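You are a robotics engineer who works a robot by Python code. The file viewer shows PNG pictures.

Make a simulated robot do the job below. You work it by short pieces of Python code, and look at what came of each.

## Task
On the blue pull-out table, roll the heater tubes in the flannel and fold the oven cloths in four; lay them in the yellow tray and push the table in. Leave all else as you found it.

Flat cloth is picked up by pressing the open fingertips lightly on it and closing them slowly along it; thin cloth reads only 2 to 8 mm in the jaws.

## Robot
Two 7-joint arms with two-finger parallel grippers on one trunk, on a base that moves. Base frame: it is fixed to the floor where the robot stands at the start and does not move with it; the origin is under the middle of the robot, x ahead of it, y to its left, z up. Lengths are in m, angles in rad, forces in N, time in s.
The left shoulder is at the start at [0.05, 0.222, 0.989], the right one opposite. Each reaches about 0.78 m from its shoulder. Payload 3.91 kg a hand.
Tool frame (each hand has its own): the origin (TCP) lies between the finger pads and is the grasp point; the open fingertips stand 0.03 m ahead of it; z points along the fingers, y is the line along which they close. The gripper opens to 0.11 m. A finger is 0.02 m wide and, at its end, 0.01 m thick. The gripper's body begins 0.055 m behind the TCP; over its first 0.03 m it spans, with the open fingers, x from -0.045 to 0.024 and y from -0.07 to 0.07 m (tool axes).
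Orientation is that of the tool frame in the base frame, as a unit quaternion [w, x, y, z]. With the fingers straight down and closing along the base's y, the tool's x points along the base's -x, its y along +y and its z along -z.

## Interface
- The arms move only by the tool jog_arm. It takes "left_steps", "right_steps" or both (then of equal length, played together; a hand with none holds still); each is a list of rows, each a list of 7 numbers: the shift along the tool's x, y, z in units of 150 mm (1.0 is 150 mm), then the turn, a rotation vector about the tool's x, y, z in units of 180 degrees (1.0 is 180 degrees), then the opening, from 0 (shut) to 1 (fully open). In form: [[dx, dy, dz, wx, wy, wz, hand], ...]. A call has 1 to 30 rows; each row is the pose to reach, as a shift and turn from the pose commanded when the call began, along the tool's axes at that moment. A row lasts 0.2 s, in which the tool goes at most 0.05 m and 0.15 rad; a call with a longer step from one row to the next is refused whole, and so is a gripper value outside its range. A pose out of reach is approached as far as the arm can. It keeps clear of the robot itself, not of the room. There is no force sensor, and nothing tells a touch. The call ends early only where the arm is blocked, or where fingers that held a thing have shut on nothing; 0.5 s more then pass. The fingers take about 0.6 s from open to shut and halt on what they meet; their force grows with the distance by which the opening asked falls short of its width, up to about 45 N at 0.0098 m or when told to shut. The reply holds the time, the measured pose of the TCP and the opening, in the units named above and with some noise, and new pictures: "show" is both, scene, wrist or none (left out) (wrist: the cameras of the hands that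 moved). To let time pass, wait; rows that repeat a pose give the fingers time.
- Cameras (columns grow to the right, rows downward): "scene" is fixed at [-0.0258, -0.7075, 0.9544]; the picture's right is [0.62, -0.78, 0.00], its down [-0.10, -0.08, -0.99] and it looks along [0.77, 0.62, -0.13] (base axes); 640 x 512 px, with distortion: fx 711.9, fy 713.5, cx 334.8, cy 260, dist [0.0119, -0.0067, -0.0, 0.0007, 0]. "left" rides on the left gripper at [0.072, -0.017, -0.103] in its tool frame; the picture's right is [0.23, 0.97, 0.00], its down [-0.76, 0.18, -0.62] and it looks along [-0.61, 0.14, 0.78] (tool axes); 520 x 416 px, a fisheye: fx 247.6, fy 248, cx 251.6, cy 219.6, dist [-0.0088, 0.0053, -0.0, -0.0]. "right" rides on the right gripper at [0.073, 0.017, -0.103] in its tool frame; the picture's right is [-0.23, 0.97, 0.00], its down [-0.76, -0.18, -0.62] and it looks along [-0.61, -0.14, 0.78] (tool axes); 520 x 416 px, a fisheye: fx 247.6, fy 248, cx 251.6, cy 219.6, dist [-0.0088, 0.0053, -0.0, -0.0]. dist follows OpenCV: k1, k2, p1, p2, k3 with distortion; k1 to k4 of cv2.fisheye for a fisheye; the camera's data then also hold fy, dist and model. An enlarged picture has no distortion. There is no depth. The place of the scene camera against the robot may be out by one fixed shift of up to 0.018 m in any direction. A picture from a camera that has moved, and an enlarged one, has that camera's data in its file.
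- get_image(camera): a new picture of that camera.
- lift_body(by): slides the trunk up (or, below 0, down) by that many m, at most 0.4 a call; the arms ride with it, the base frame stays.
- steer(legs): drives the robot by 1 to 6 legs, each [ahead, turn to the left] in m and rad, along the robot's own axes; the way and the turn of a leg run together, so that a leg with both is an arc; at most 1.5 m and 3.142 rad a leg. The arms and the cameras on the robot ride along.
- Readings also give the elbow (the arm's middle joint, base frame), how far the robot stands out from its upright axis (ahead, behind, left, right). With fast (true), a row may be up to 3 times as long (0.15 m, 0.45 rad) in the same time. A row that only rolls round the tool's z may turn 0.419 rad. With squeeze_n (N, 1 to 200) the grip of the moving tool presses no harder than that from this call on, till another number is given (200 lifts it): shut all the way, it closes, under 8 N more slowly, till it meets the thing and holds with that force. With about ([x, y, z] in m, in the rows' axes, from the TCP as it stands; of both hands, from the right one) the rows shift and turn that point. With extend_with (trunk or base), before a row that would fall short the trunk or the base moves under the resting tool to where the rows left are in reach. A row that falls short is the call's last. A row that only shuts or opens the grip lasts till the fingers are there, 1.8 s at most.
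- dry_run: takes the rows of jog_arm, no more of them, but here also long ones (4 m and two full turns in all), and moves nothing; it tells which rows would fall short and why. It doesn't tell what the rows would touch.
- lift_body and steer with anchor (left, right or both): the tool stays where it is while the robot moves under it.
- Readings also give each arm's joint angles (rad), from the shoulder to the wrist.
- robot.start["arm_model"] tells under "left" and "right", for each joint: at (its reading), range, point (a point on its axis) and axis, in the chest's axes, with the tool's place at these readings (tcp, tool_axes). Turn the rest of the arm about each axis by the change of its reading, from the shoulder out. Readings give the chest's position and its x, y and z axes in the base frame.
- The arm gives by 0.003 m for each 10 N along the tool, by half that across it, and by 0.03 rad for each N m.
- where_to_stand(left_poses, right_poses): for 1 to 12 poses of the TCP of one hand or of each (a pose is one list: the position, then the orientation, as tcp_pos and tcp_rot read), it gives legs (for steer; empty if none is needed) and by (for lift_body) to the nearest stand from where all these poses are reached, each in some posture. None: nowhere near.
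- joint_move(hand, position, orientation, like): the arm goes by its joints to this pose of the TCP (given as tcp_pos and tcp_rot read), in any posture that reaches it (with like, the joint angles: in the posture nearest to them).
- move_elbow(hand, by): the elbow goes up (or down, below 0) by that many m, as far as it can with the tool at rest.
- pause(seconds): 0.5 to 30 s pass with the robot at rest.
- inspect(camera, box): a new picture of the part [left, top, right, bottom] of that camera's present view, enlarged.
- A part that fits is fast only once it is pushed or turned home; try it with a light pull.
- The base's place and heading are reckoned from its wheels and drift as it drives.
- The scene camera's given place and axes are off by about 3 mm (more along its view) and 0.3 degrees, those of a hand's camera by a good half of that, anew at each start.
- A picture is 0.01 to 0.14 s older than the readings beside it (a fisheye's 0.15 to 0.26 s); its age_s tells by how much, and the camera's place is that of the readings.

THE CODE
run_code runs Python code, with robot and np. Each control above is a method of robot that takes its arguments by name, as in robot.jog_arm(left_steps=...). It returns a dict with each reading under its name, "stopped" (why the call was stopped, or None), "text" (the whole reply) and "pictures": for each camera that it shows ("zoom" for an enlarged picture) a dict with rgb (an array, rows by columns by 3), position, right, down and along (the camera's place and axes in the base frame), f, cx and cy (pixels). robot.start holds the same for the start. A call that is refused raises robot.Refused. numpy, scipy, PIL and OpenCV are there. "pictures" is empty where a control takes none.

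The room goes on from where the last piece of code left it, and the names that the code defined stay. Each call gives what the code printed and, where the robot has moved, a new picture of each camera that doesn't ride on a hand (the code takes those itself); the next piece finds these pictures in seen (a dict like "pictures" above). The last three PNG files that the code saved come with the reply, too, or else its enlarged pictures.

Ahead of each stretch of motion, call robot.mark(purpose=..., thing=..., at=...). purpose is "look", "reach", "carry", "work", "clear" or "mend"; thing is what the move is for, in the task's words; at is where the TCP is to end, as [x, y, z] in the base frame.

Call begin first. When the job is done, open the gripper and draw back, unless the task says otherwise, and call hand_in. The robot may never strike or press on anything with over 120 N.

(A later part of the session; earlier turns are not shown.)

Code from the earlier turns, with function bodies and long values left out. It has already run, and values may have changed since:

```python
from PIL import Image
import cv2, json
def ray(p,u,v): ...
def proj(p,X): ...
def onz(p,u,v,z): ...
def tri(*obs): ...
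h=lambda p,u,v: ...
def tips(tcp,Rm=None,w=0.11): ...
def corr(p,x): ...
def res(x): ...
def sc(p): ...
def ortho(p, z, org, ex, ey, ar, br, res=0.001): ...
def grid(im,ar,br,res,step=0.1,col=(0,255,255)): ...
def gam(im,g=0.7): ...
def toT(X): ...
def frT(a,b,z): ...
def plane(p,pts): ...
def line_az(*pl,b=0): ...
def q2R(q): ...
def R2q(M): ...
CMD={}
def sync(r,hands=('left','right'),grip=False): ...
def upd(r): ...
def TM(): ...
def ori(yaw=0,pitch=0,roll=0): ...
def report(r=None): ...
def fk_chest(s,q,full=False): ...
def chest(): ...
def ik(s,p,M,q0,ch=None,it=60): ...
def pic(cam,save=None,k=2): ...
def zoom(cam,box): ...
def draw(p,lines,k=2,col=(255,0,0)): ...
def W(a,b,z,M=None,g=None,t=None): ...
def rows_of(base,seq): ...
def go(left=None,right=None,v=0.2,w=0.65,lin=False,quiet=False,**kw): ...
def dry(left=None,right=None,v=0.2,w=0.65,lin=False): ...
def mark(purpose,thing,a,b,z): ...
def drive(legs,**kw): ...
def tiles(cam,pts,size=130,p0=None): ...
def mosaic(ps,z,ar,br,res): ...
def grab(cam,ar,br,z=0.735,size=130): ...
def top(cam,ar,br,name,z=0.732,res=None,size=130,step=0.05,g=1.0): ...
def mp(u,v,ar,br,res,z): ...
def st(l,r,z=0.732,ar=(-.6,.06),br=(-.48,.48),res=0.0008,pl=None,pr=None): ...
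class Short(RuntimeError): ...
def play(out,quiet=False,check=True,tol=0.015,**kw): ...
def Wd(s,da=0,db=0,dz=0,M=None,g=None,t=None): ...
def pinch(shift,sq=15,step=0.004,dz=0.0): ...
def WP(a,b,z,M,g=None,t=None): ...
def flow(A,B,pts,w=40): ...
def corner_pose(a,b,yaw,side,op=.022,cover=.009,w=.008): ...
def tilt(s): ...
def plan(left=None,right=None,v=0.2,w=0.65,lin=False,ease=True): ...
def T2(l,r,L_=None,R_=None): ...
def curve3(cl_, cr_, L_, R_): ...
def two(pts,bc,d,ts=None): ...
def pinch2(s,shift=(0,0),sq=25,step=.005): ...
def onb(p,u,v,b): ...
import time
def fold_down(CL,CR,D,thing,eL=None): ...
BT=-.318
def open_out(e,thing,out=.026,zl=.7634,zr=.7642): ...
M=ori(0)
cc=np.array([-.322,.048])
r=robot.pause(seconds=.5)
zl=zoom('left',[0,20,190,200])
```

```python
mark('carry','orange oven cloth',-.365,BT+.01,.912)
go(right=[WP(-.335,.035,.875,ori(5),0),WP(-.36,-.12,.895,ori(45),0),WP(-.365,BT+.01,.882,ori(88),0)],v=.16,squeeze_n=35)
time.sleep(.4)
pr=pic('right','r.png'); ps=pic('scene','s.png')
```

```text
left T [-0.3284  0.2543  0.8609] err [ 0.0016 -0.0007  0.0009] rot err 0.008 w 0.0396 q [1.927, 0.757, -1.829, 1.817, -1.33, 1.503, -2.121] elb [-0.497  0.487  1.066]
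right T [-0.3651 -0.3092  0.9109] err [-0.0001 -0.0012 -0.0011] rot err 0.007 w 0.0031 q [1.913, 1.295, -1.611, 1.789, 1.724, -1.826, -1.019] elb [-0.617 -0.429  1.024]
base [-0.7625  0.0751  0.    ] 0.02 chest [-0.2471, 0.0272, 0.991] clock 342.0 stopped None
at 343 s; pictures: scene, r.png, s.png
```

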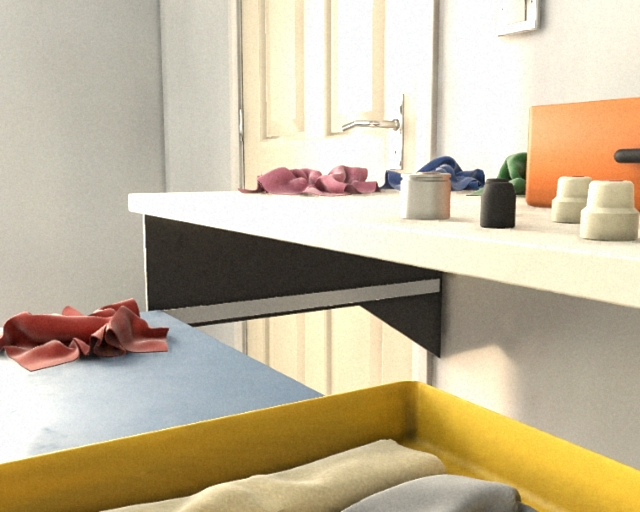

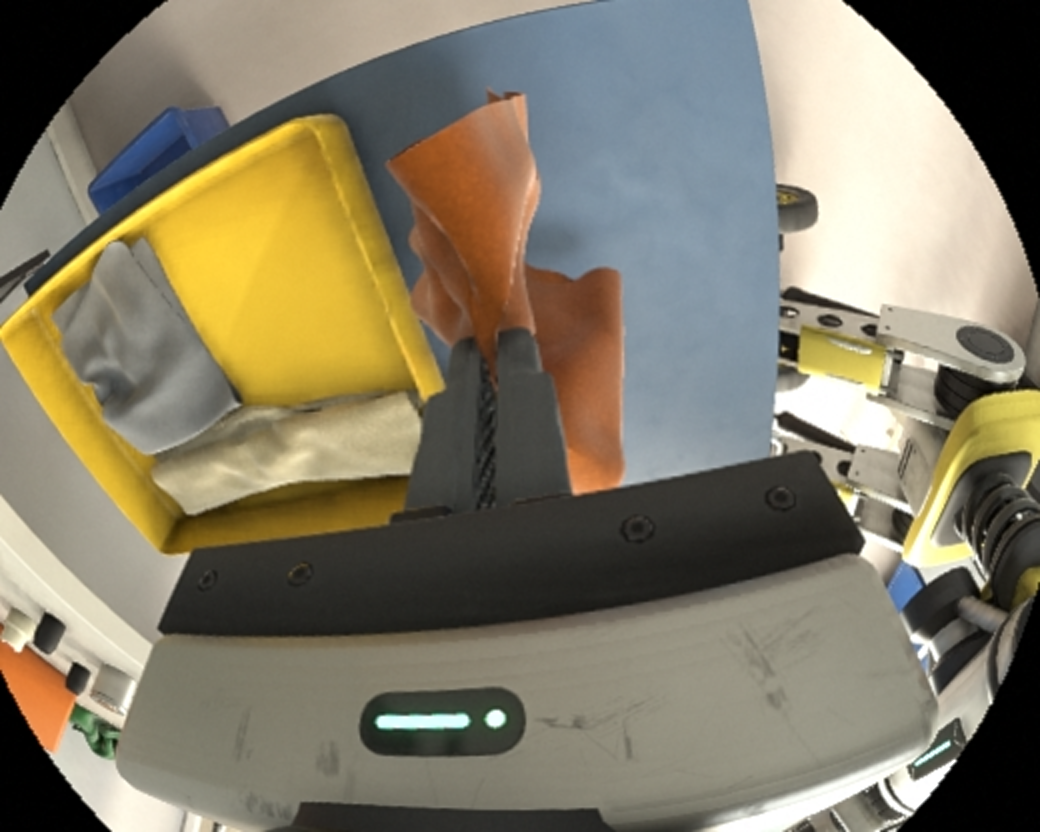

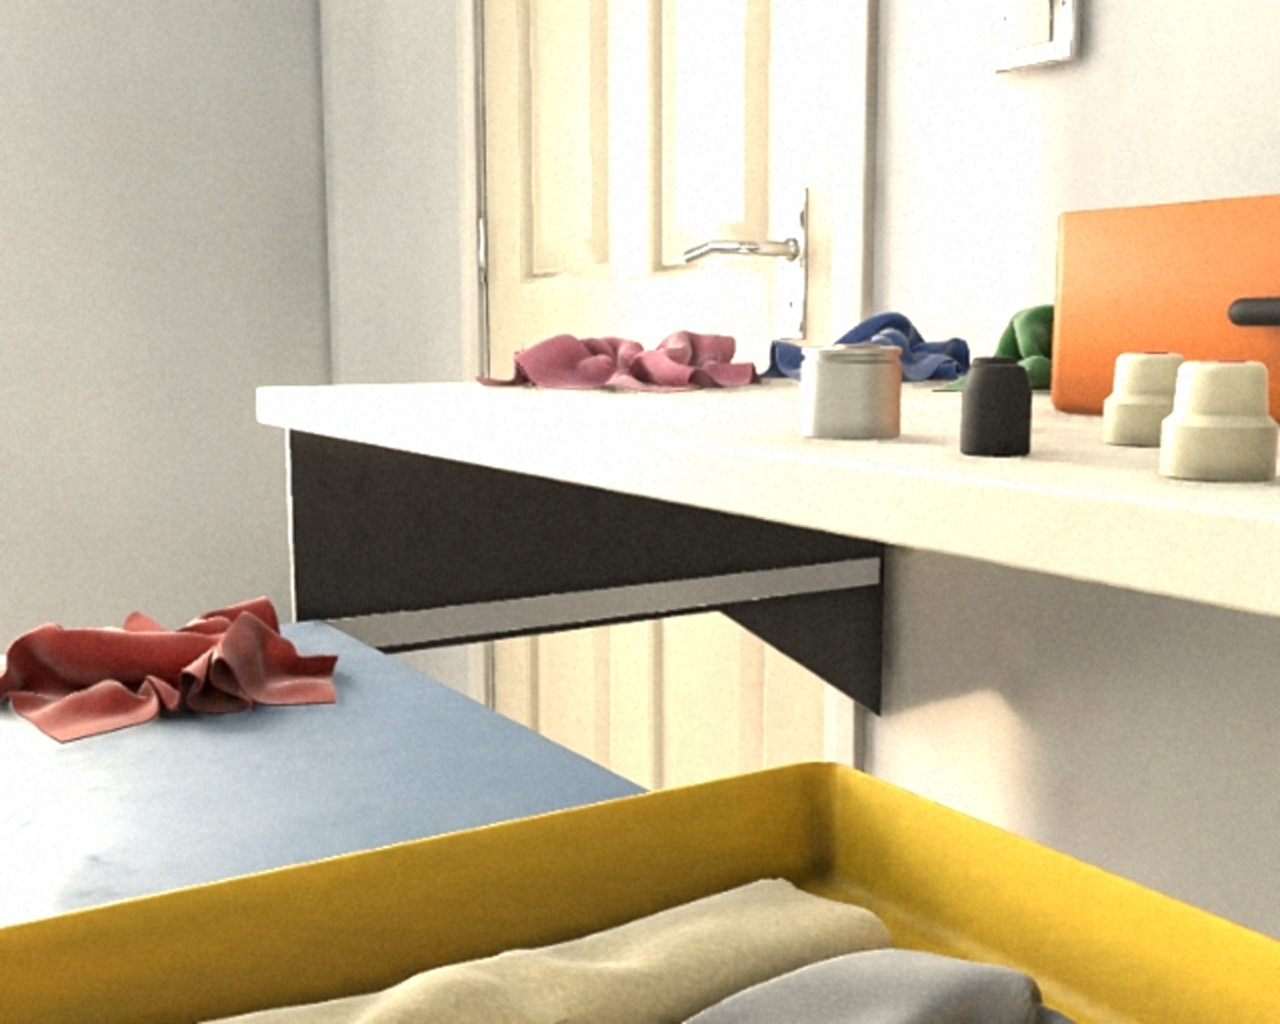

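```python
BT=-.317; M=ori(90)
mark('carry','orange oven cloth',-.168,BT,.782)
go(right=[WP(-.335,BT,.852,M,0,t=.4),WP(-.28,BT,.828,M,0,t=.6),WP(-.225,BT,.808,M,0,t=.6),WP(-.188,BT,.78,M,0,t=.6),WP(-.170,BT,.752,M,0,t=.4)],squeeze_n=35)
time.sleep(.4)
pr=pic('right','r.png'); ps=pic('scene','s.png')
im=top('right',(-0.33,-0.03),(-0.45,-0.13),'t.png',z=.742,step=.02)
```

```text
left T [-0.3283  0.2542  0.8608] err [ 0.0017 -0.0008  0.0008] rot err 0.008 w 0.0396 q [1.923, 0.757, -1.831, 1.819, -1.333, 1.499, -2.121] elb [-0.497  0.488  1.067]
right T [-0.1697 -0.3174  0.781 ] err [ 0.0003 -0.0004 -0.001 ] rot err 0.004 w 0.0031 q [1.559, 0.616, -1.656, 0.634, 1.641, -1.504, -1.555] elb [-0.458 -0.303  0.988]
base [-0.7625  0.0751  0.    ] 0.02 chest [-0.2471, 0.0272, 0.9929] clock 345.9 stopped None
t.png res 0.0002909090909090909 a=-0.0300-v*res b=-0.1300-u*res
at 346 s; pictures: scene, r.png, s.png, t.png
```

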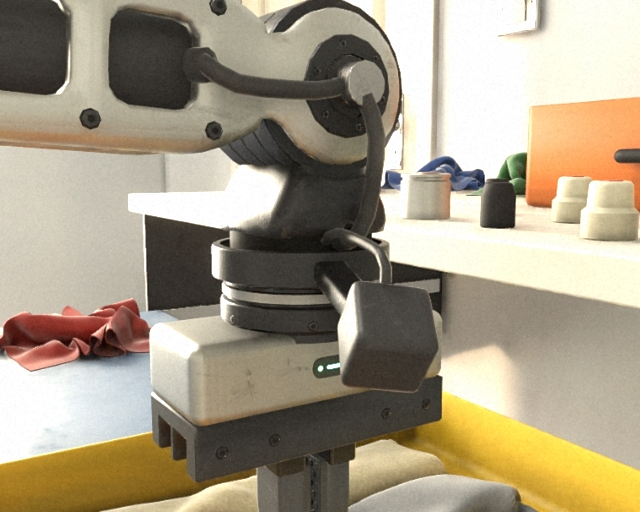

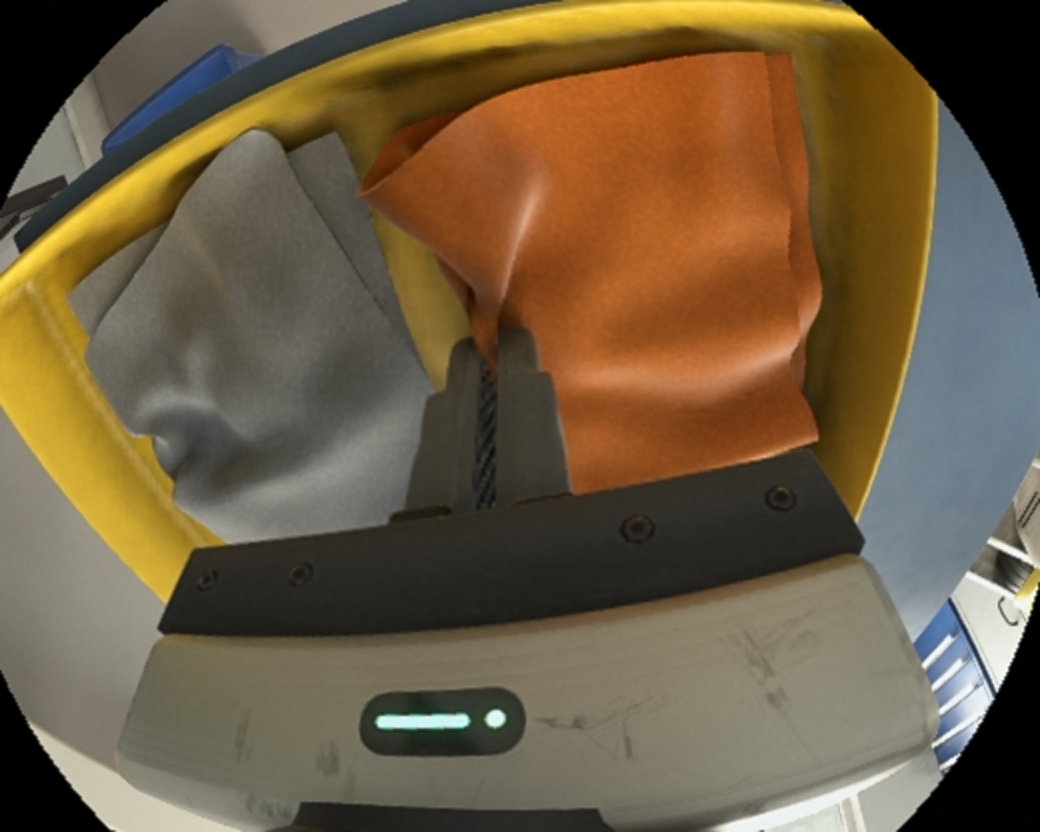

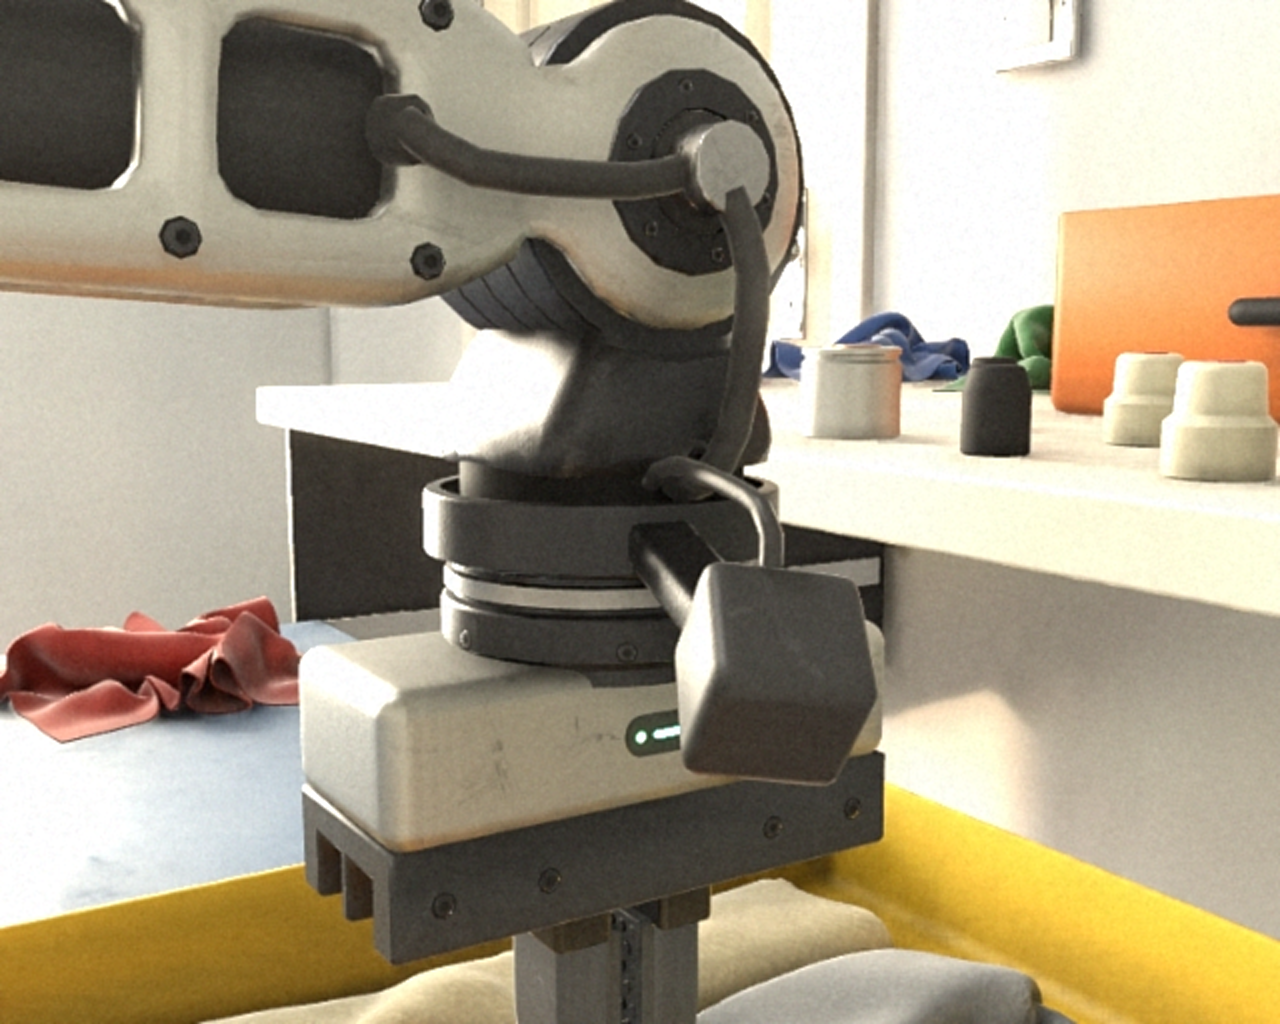

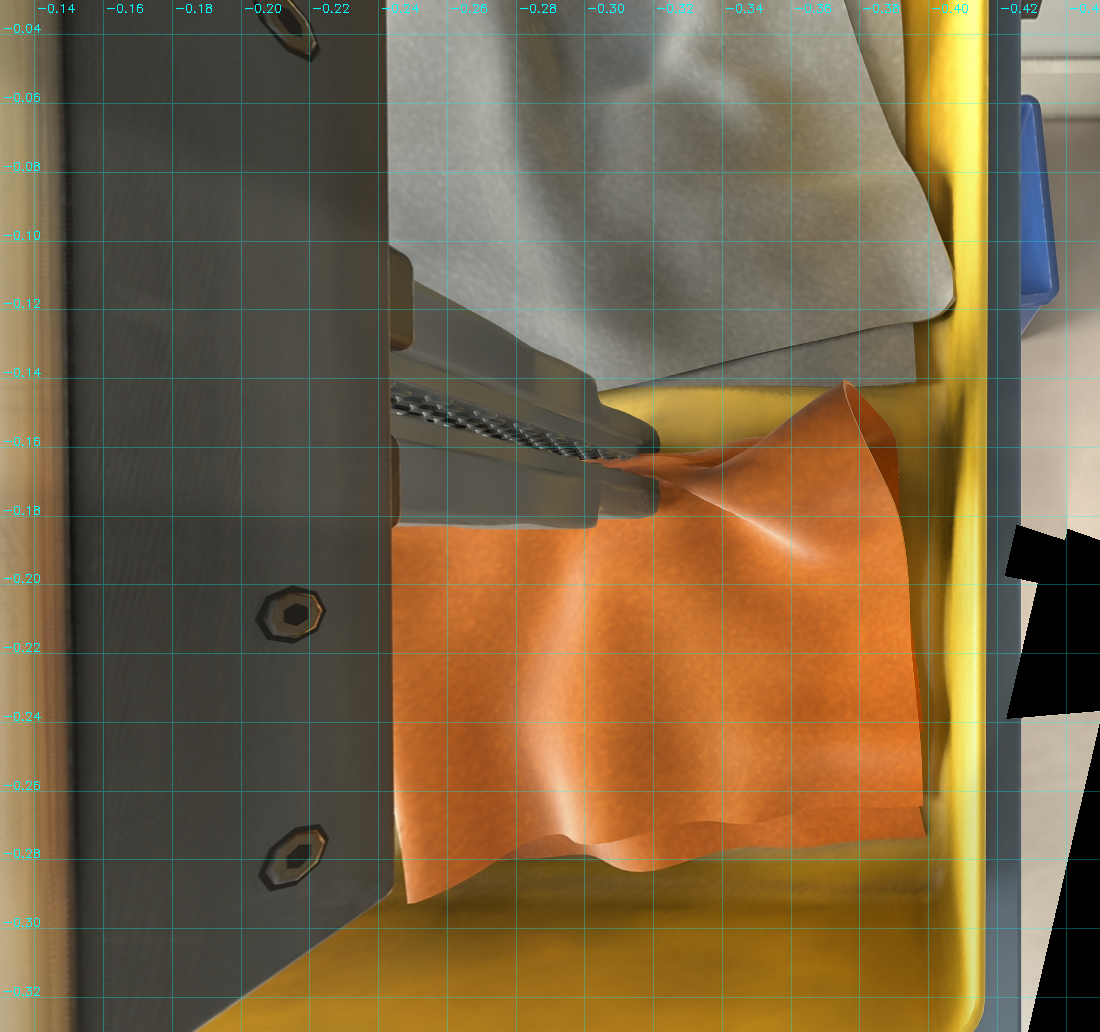

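```python
mark('clear','orange oven cloth',-.20,BT+.02,.88)
go(right=[WP(-.167,BT,.744,M,0,t=.4)],quiet=True,squeeze_n=35)
CMD['right'][2]=.004/.11
go(right=[WP(-.161,BT,.744,M,.016,t=.2),WP(-.153,BT,.745,M,.03,t=.2),WP(-.149,BT,.748,M,.034,t=.4),WP(-.155,BT,.79,M,.034,t=.4),WP(-.20,BT+.02,.85,ori(80),.04,t=.6)],lin=True)
time.sleep(.4)
pr=pic('right','r.png')
im=top('right',(-0.33,0.03),(-0.45,-0.13),'t.png',z=.742,step=.02)
zs=zoom('scene',[0,400,640,512]);
```

```text
left T [-0.3284  0.2543  0.8608] err [ 0.0016 -0.0007  0.0008] rot err 0.008 w 0.0396 q [1.92, 0.757, -1.827, 1.819, -1.335, 1.503, -2.119] elb [-0.497  0.488  1.066]
right T [-0.2003 -0.298   0.879 ] err [-0.0003 -0.001  -0.001 ] rot err 0.002 w 0.04 q [1.429, 0.674, -0.913, 0.946, 1.122, -1.95, -1.248] elb [-0.471 -0.321  0.97 ]
base [-0.7625  0.0751  0.    ] 0.02 chest [-0.2471, 0.0272, 0.9926] clock 350.2 stopped None
t.png res 0.00032727272727272726 a=0.0300-v*res b=-0.1300-u*res
at 350 s; pictures: scene, r.png, t.png
```

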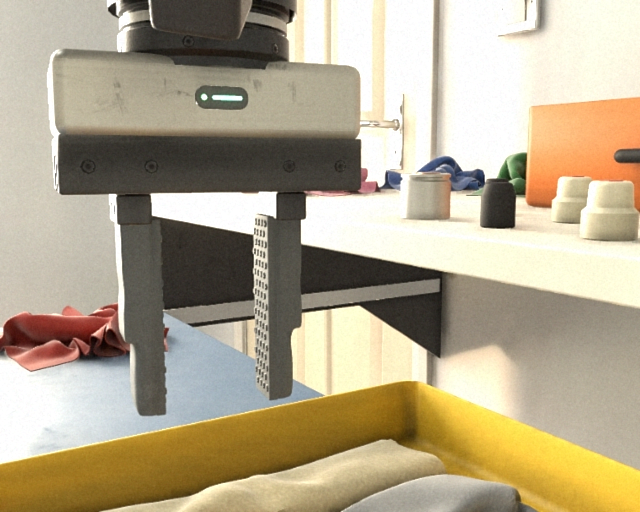

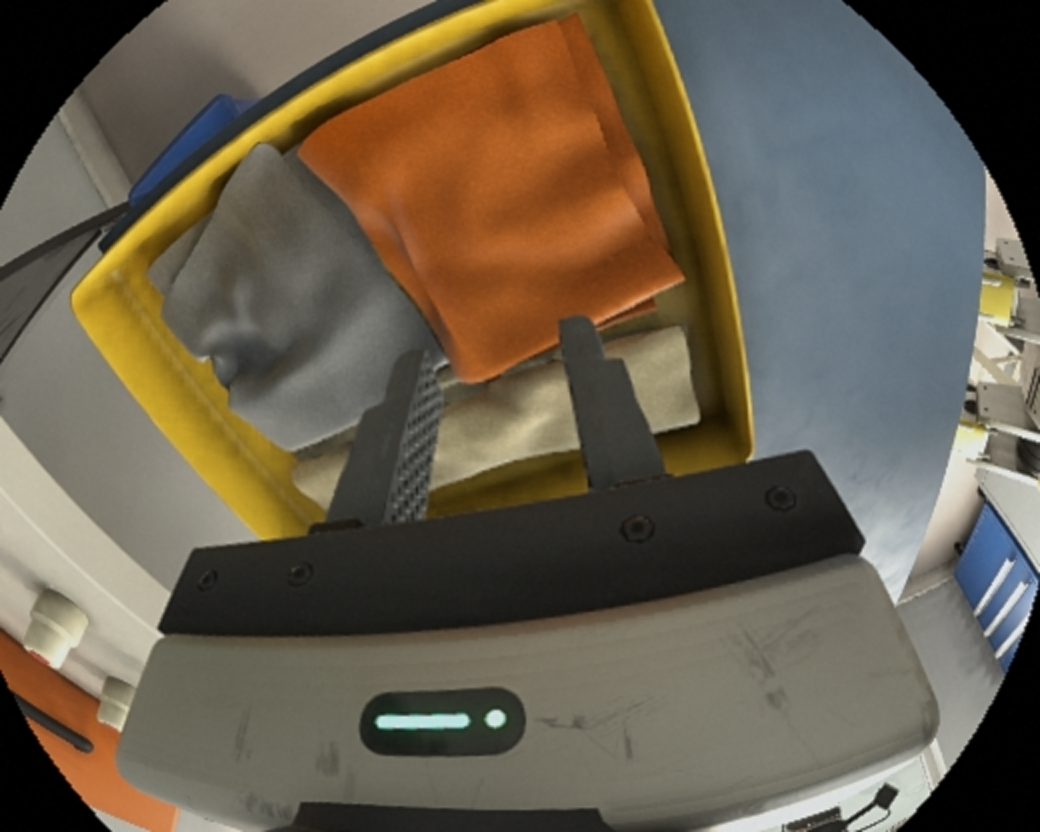

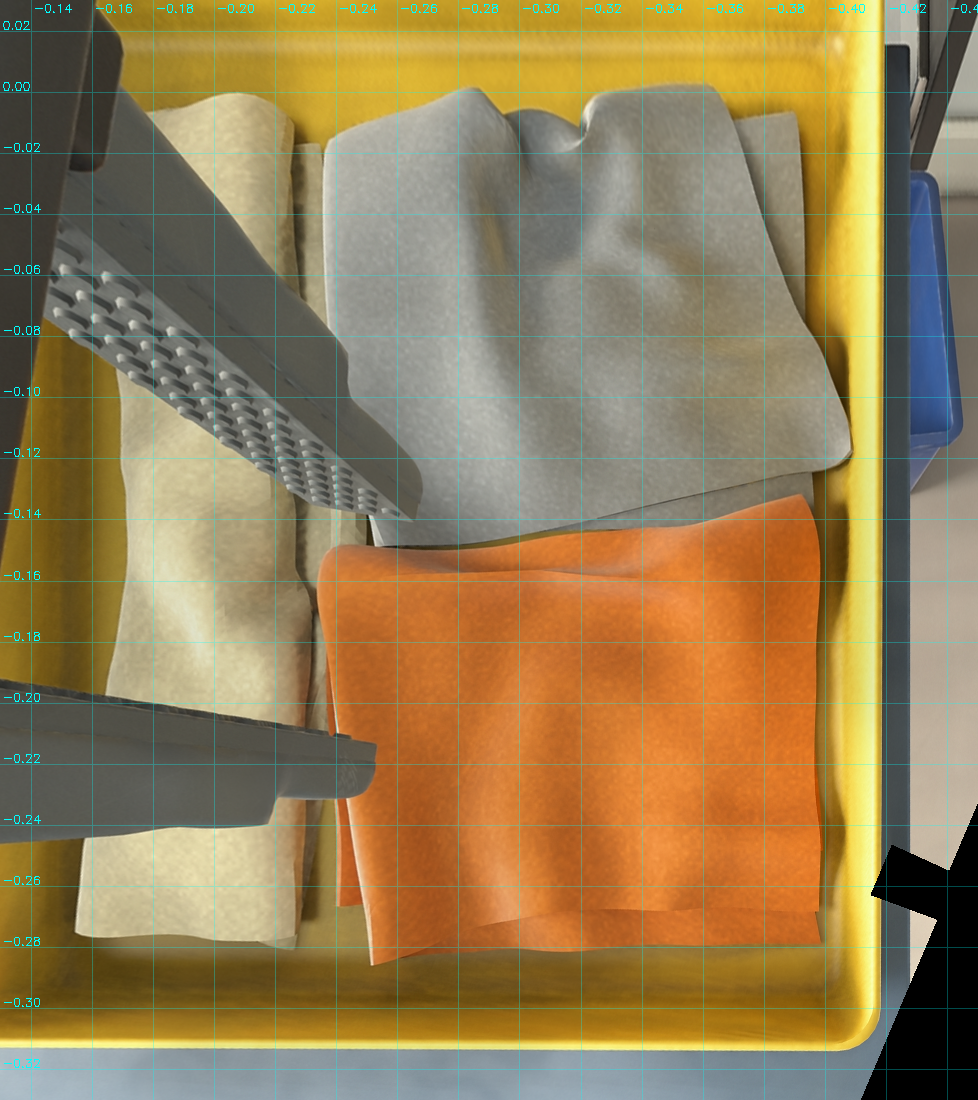

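```python
zs=zoom('scene',[300,420,640,512]); print(zs['rgb'].shape); Image.fromarray(cv2.resize(zs['rgb'],None,fx=2,fy=2,interpolation=cv2.INTER_CUBIC)).save('c.png')
zr=zoom('right',[60,55,240,235]); Image.fromarray(cv2.resize(zr['rgb'],None,fx=2,fy=2,interpolation=cv2.INTER_CUBIC)).save('b.png')
print(toT(np.array(pr['position'])),toT(np.array(ps['position'])))
```

```text
(512, 640, 3)
[-0.2302 -0.3661  0.9827] [-0.3102 -0.5583  0.945 ]
at 350 s; pictures: c.png, b.png
```

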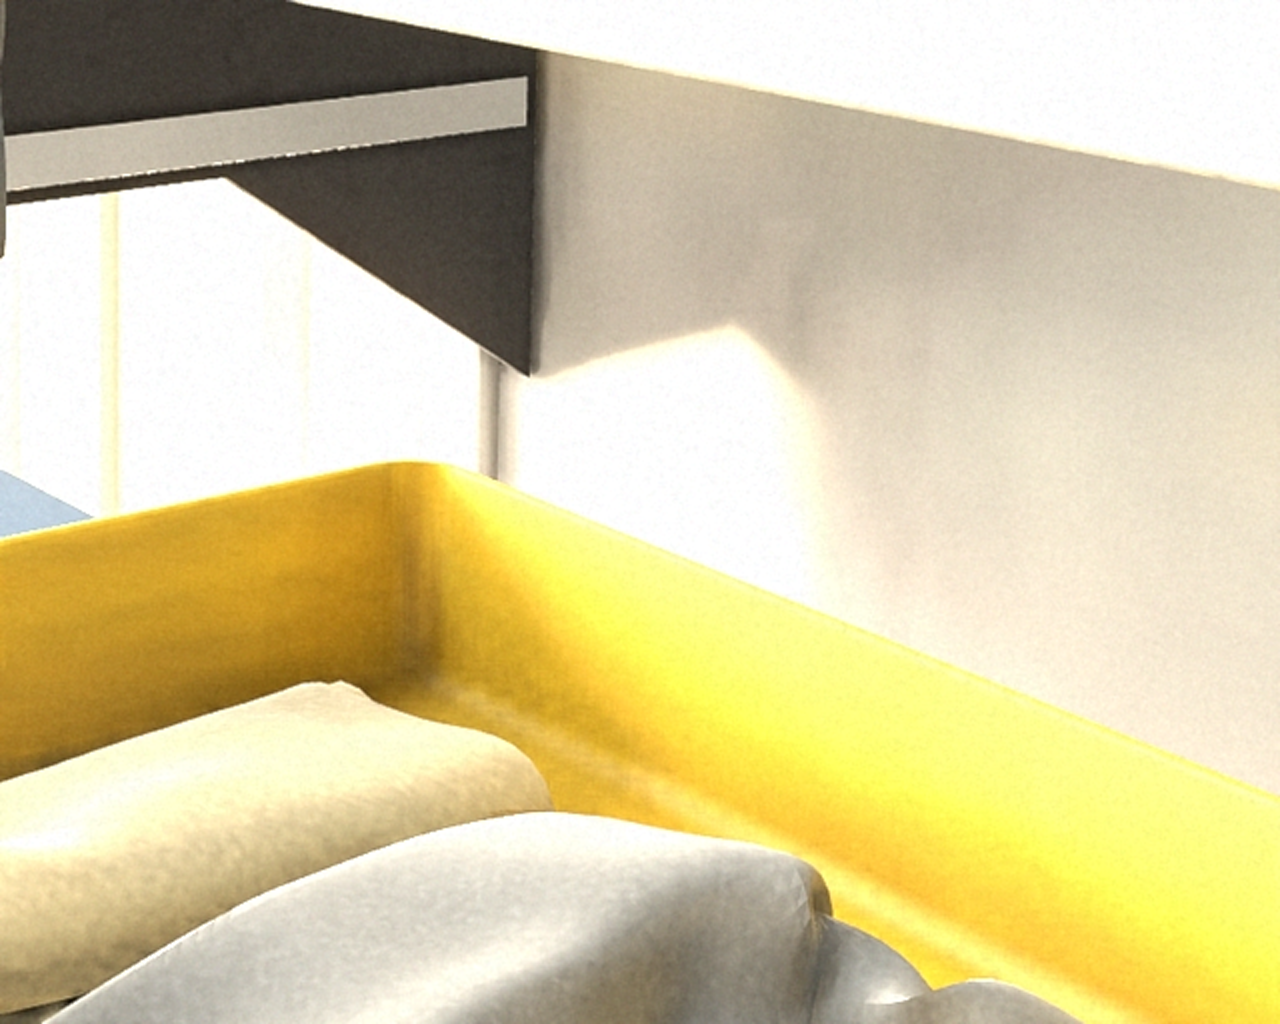

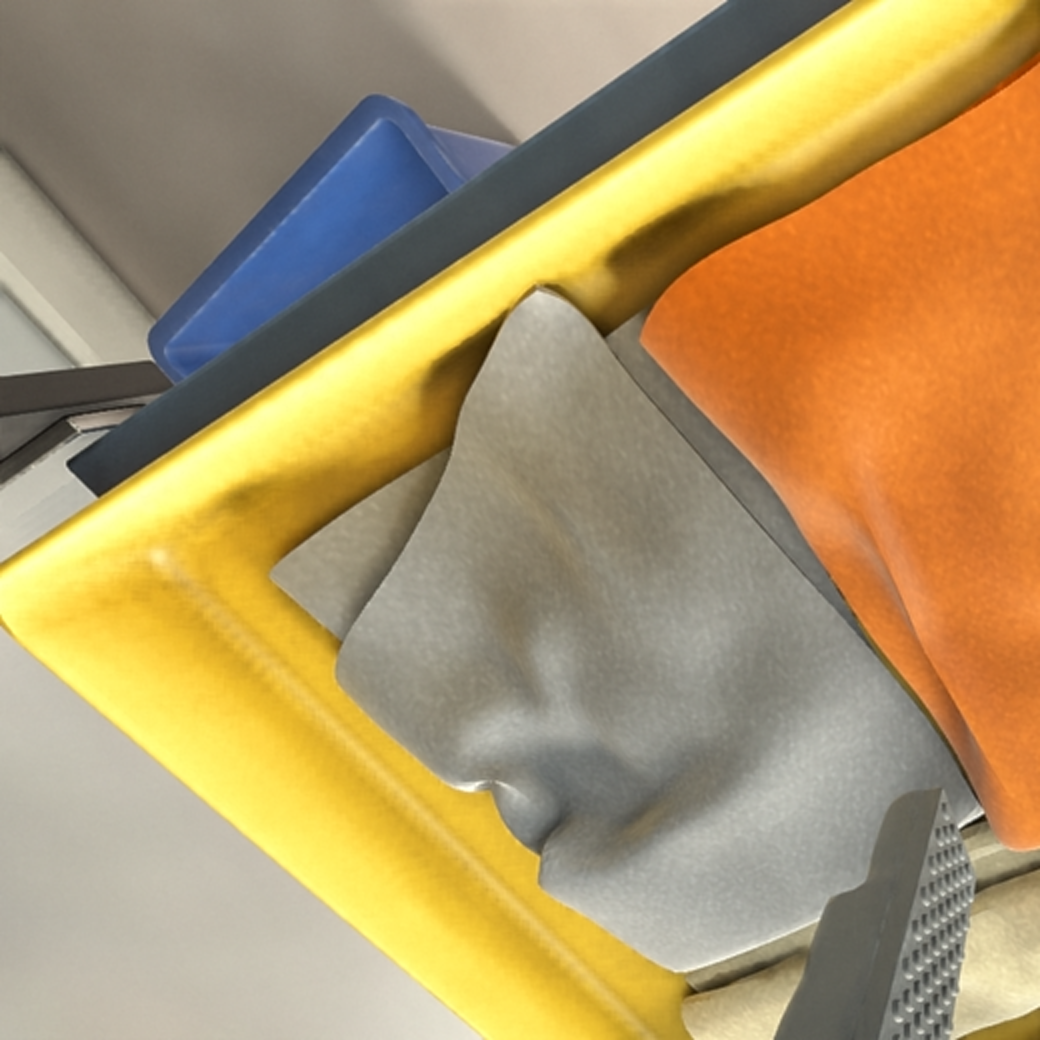

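```python
M=ori(0,37); bp=-.312
mark('mend','grey oven cloth',-.052,bp,.768)
wp=[WP(-.15,-.305,.835,ori(40,15),.06),WP(-.075,bp,.805,ori(5,33),.06),WP(-.036,bp,.775,M,.06),WP(-.034,bp,.7445,M,.06,t=.6)]
go(right=wp,v=.15)
time.sleep(.3)
pr=pic('right','r.png')
```

```text
left T [-0.3285  0.2543  0.8609] err [ 0.0015 -0.0007  0.0009] rot err 0.008 w 0.0396 q [1.922, 0.757, -1.826, 1.819, -1.333, 1.503, -2.121] elb [-0.497  0.488  1.066]
right T [-0.0519 -0.3126  0.7684] err [ 0.0001 -0.0006 -0.0001] rot err 0.006 w 0.0601 q [1.225, 0.471, -0.689, 0.541, 0.874, -0.988, -0.115] elb [-0.452 -0.271  0.915]
base [-0.7624  0.0751  0.    ] 0.02 chest [-0.2472, 0.0273, 0.9922] clock 354.0 stopped None
at 354 s; pictures: scene, r.png
```

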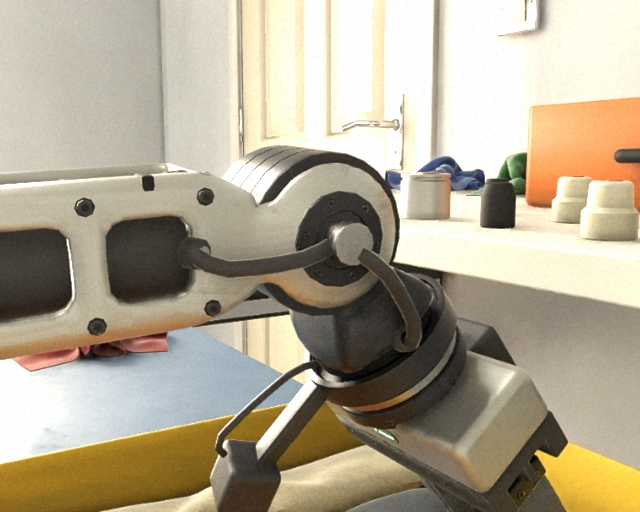

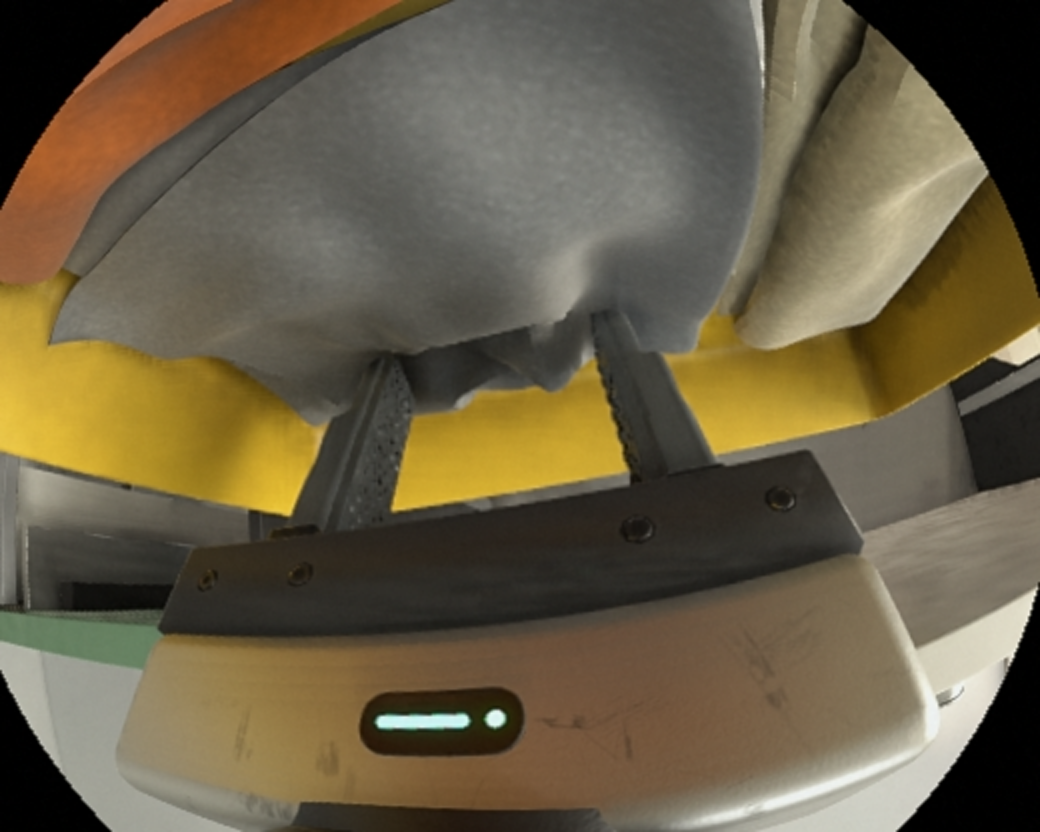

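```python
mark('mend','grey oven cloth',-.17,-.29,.87)
go(right=[WP(-.038,bp,.749,M,.06,t=.4),WP(-.06,bp,.751,ori(0,35),.06,t=.4),WP(-.085,bp,.756,ori(0,31),.06,t=.4),WP(-.11,bp+.005,.80,ori(0,22),.05,t=.4),WP(-.15,-.28,.85,ori(0,8),.04,t=.6)])
time.sleep(.4)
pr=pic('right','r.png')
im=top('right',(-0.33,0.03),(-0.45,-0.13),'t.png',z=.742,step=.02)
zs=zoom('scene',[300,420,640,512]); Image.fromarray(cv2.resize(zs['rgb'],None,fx=2,fy=2,interpolation=cv2.INTER_CUBIC)).save('c.png')
```

```text
left T [-0.3284  0.2543  0.8608] err [ 0.0016 -0.0007  0.0008] rot err 0.008 w 0.0396 q [1.922, 0.757, -1.826, 1.817, -1.333, 1.504, -2.119] elb [-0.497  0.488  1.066]
right T [-0.154  -0.2799  0.8789] err [ 0.0002  0.0001 -0.0008] rot err 0.004 w 0.0396 q [1.426, 0.545, -0.792, 0.813, 0.944, -1.822, 0.094] elb [-0.451 -0.289  0.968]
base [-0.7625  0.0751  0.    ] 0.02 chest [-0.247, 0.0272, 0.9921] clock 356.7 stopped None
t.png res 0.00032727272727272726 a=0.0300-v*res b=-0.1300-u*res
at 357 s; pictures: scene, r.png, t.png, c.png
```

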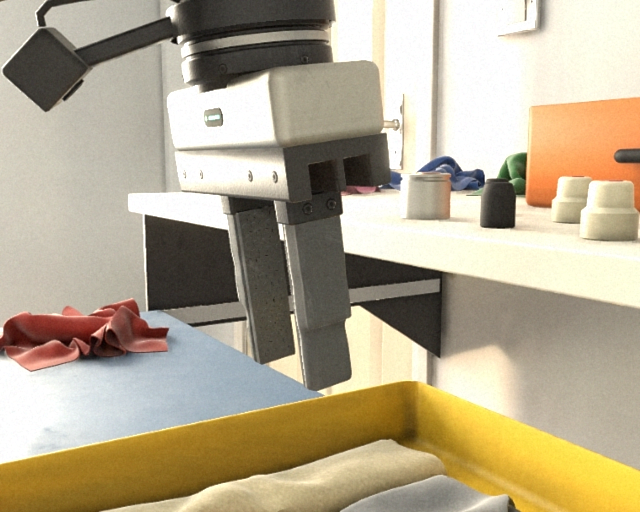

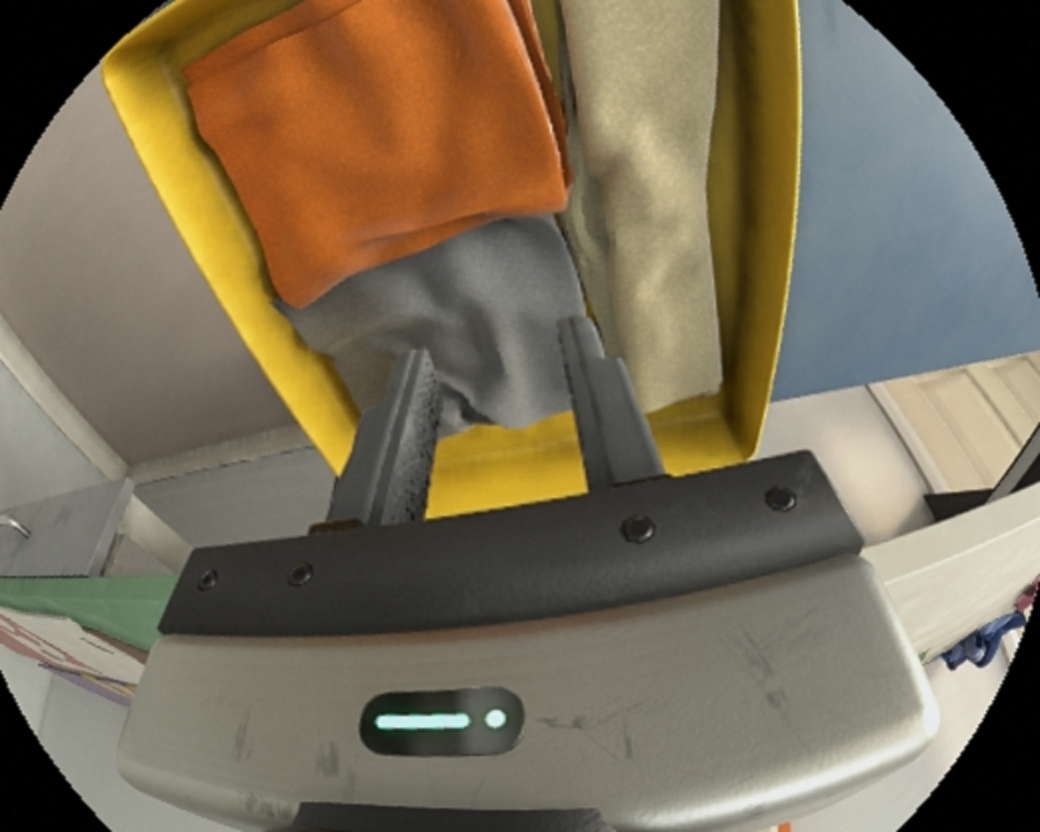

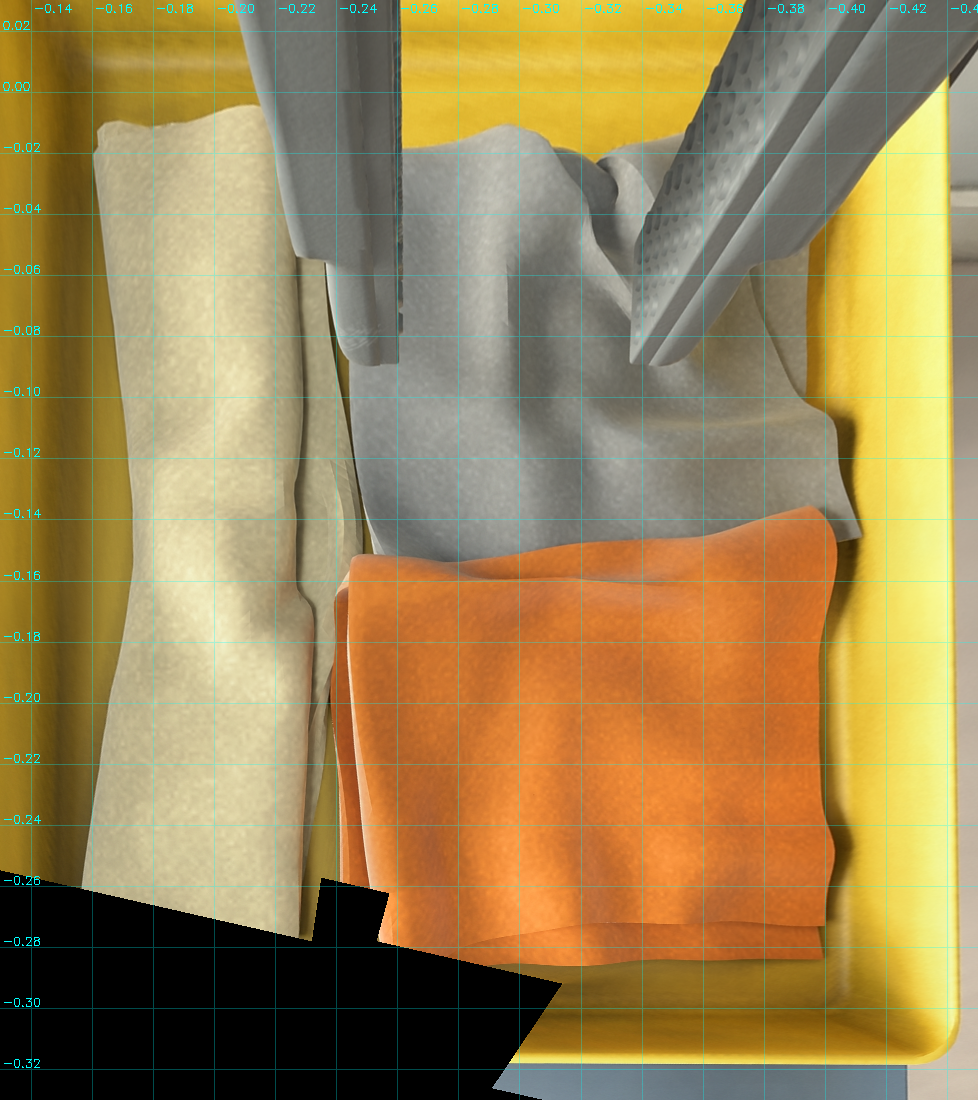

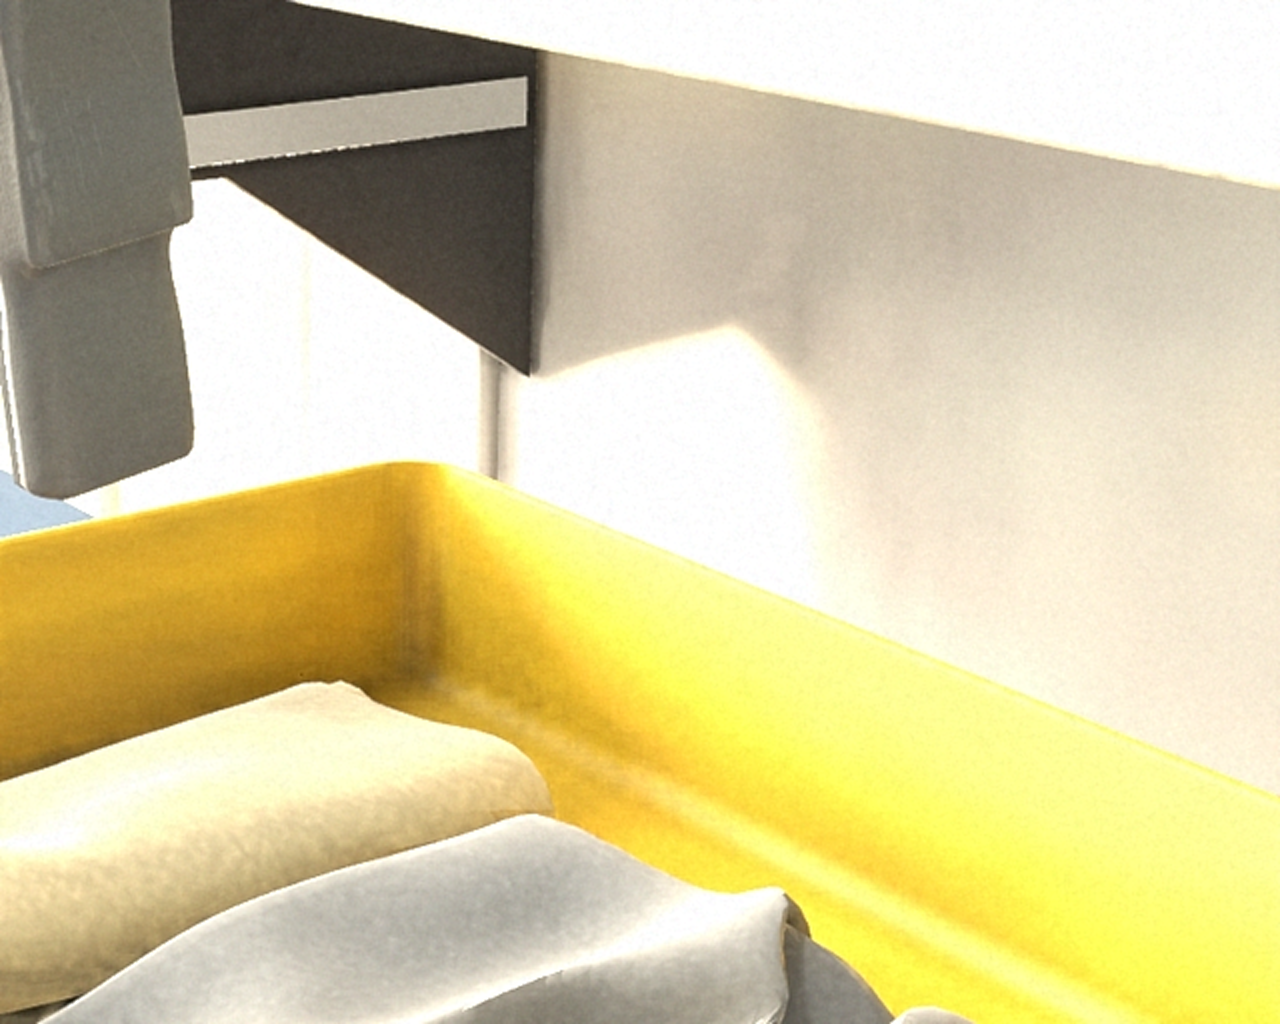

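```python
def lean(yaw,th): return ori(yaw,th*np.cos(np.radians(yaw)),th*np.sin(np.radians(yaw)))
def edgeW(a,b,z,yaw,th,g=None,t=None):
    """waypoint for a leaned hand, given by the low (near) edge of the fingertips"""
    M=lean(yaw,th); return dict(p=frT(a,b,z)-0.03*M[:,2]-0.01*M[:,0],M=M,g=g,t=t)
for th in (22,25,28):
    try:
        print(th); dry(right=[WP(-.20,-.05,.86,ori(8,10,2),.04),edgeW(-.195,.19,.80,18,th,.04),edgeW(-.192,.236,.73,18,th,.04)])
    except Exception as ex: print(ex)
```

```text
22
DRY 17 rows: right hand would fall short: row 15, 16, 17 (row 15: the arm would meet the other arm; short by 0.013 m and 0.0 rad; no clear posture reaches the last pose from here; it does with the base 0.1 m ahead and 0.0 to the left and the trunk moved by 0.15; it does with the tool turned by [0.332, -0.367, 0.14] rad about the base axes; with extend_with the robot looks for a place from which the rows are in reach)
25
DRY 17 rows: right hand would fall short: row 15, 16, 17 (row 15: the arm would meet the other arm; short by 0.027 m and 0.0 rad; the last pose is in reach with the trunk moved by -0.1 m; with extend_with the robot looks for a place from which the rows are in reach)
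28
DRY 17 rows: right hand would fall short: row 14, 15, 16, 17 (row 14: the arm would meet the other arm; short by 0.012 m and 0.0 rad; no clear posture reaches the last pose from here; it does with the base 0.1 m ahead and 0.0 to the left and the trunk moved by 0.15; it does with the tool turned by [0.314, -0.367, 0.175] rad about the base axes; with extend_with the robot looks for a place from which the rows are in reach)
at 357 s; pictures: scene
```

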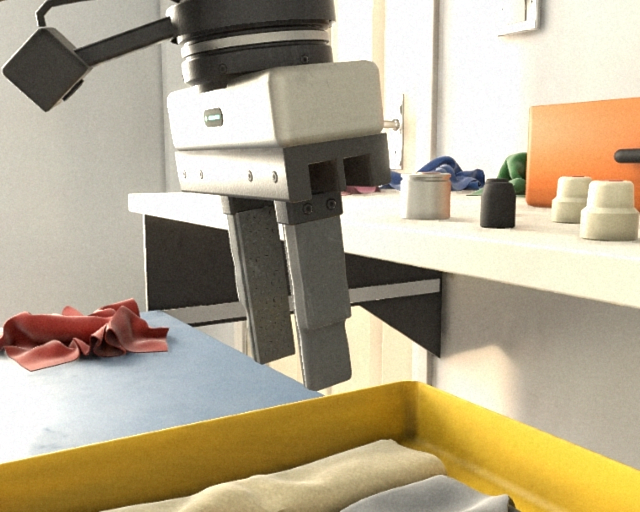

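```python
for th in (22,25):
    print(th); dry(right=[WP(-.20,-.05,.86,ori(8,10,2),.04,t=1.4),edgeW(-.20,.19,.80,18,th,.04,t=1.4),edgeW(-.19,.236,.73,18,th,.04,t=.8)],
        left=[W(-.27,.36,.86,ori(0),.04,t=1.4),W(-.225,.42,.84,ori(0),.04,t=1.4),W(-.225,.42,.84,ori(0),.04,t=.8)])
```

```text
22
DRY 19 rows: right hand would fall short: row 18, 19 (row 18: joint 2 at its end (1 is at the shoulder); short by 0.006 m and 0.0 rad; no clear posture reaches the last pose from here; it does with the base 0.1 m ahead and 0.0 to the left and the trunk moved by 0.15; it does with the tool turned by [0.175, -0.192, 0.07] rad about the base axes; with extend_with the robot looks for a place from which the rows are in reach)
25
DRY 19 rows: every row is in reach
at 357 s; pictures: scene
```

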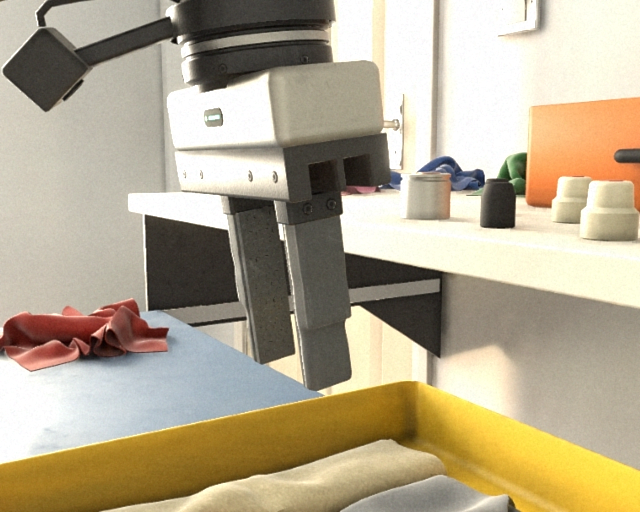

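```python
TH=28
mark('reach','red oven cloth',-.205,.20,.815)
go(right=[WP(-.20,-.06,.86,ori(8,12,2),.04,t=1.2),edgeW(-.20,.205,.785,18,TH,.04,t=1.6)],
   left=[W(-.28,.35,.86,ori(0),.04,t=1.2),W(-.222,.415,.83,ori(0),.04,t=1.6)])
time.sleep(.3)
pl=pic('left','l.png'); pr=pic('right','r.png')
im=top('left',(-0.28,-0.10),(0.17,0.46),'t.png',step=.02)
```

```text
left T [-0.2206  0.4147  0.8322] err [ 0.0014 -0.0003  0.0022] rot err 0.005 w 0.0396 q [1.787, 0.801, -1.848, 1.192, -1.393, 1.515, -2.775] elb [-0.497  0.498  1.035]
right T [-0.2048  0.2035  0.8152] err [ 0.0002  0.0001 -0.001 ] rot err 0.004 w 0.0396 q [1.377, -0.187, -1.276, 0.997, 0.874, -1.401, 0.815] elb [-0.428 -0.073  0.942]
base [-0.7625  0.0751  0.    ] -1622.96 chest [-0.2471, 0.0271, 0.9926] clock 360.2 stopped None
t.png res 0.0002636363636363637 a=-0.1000-v*res b=0.4600-u*res
at 360 s; pictures: scene, l.png, r.png, t.png
```

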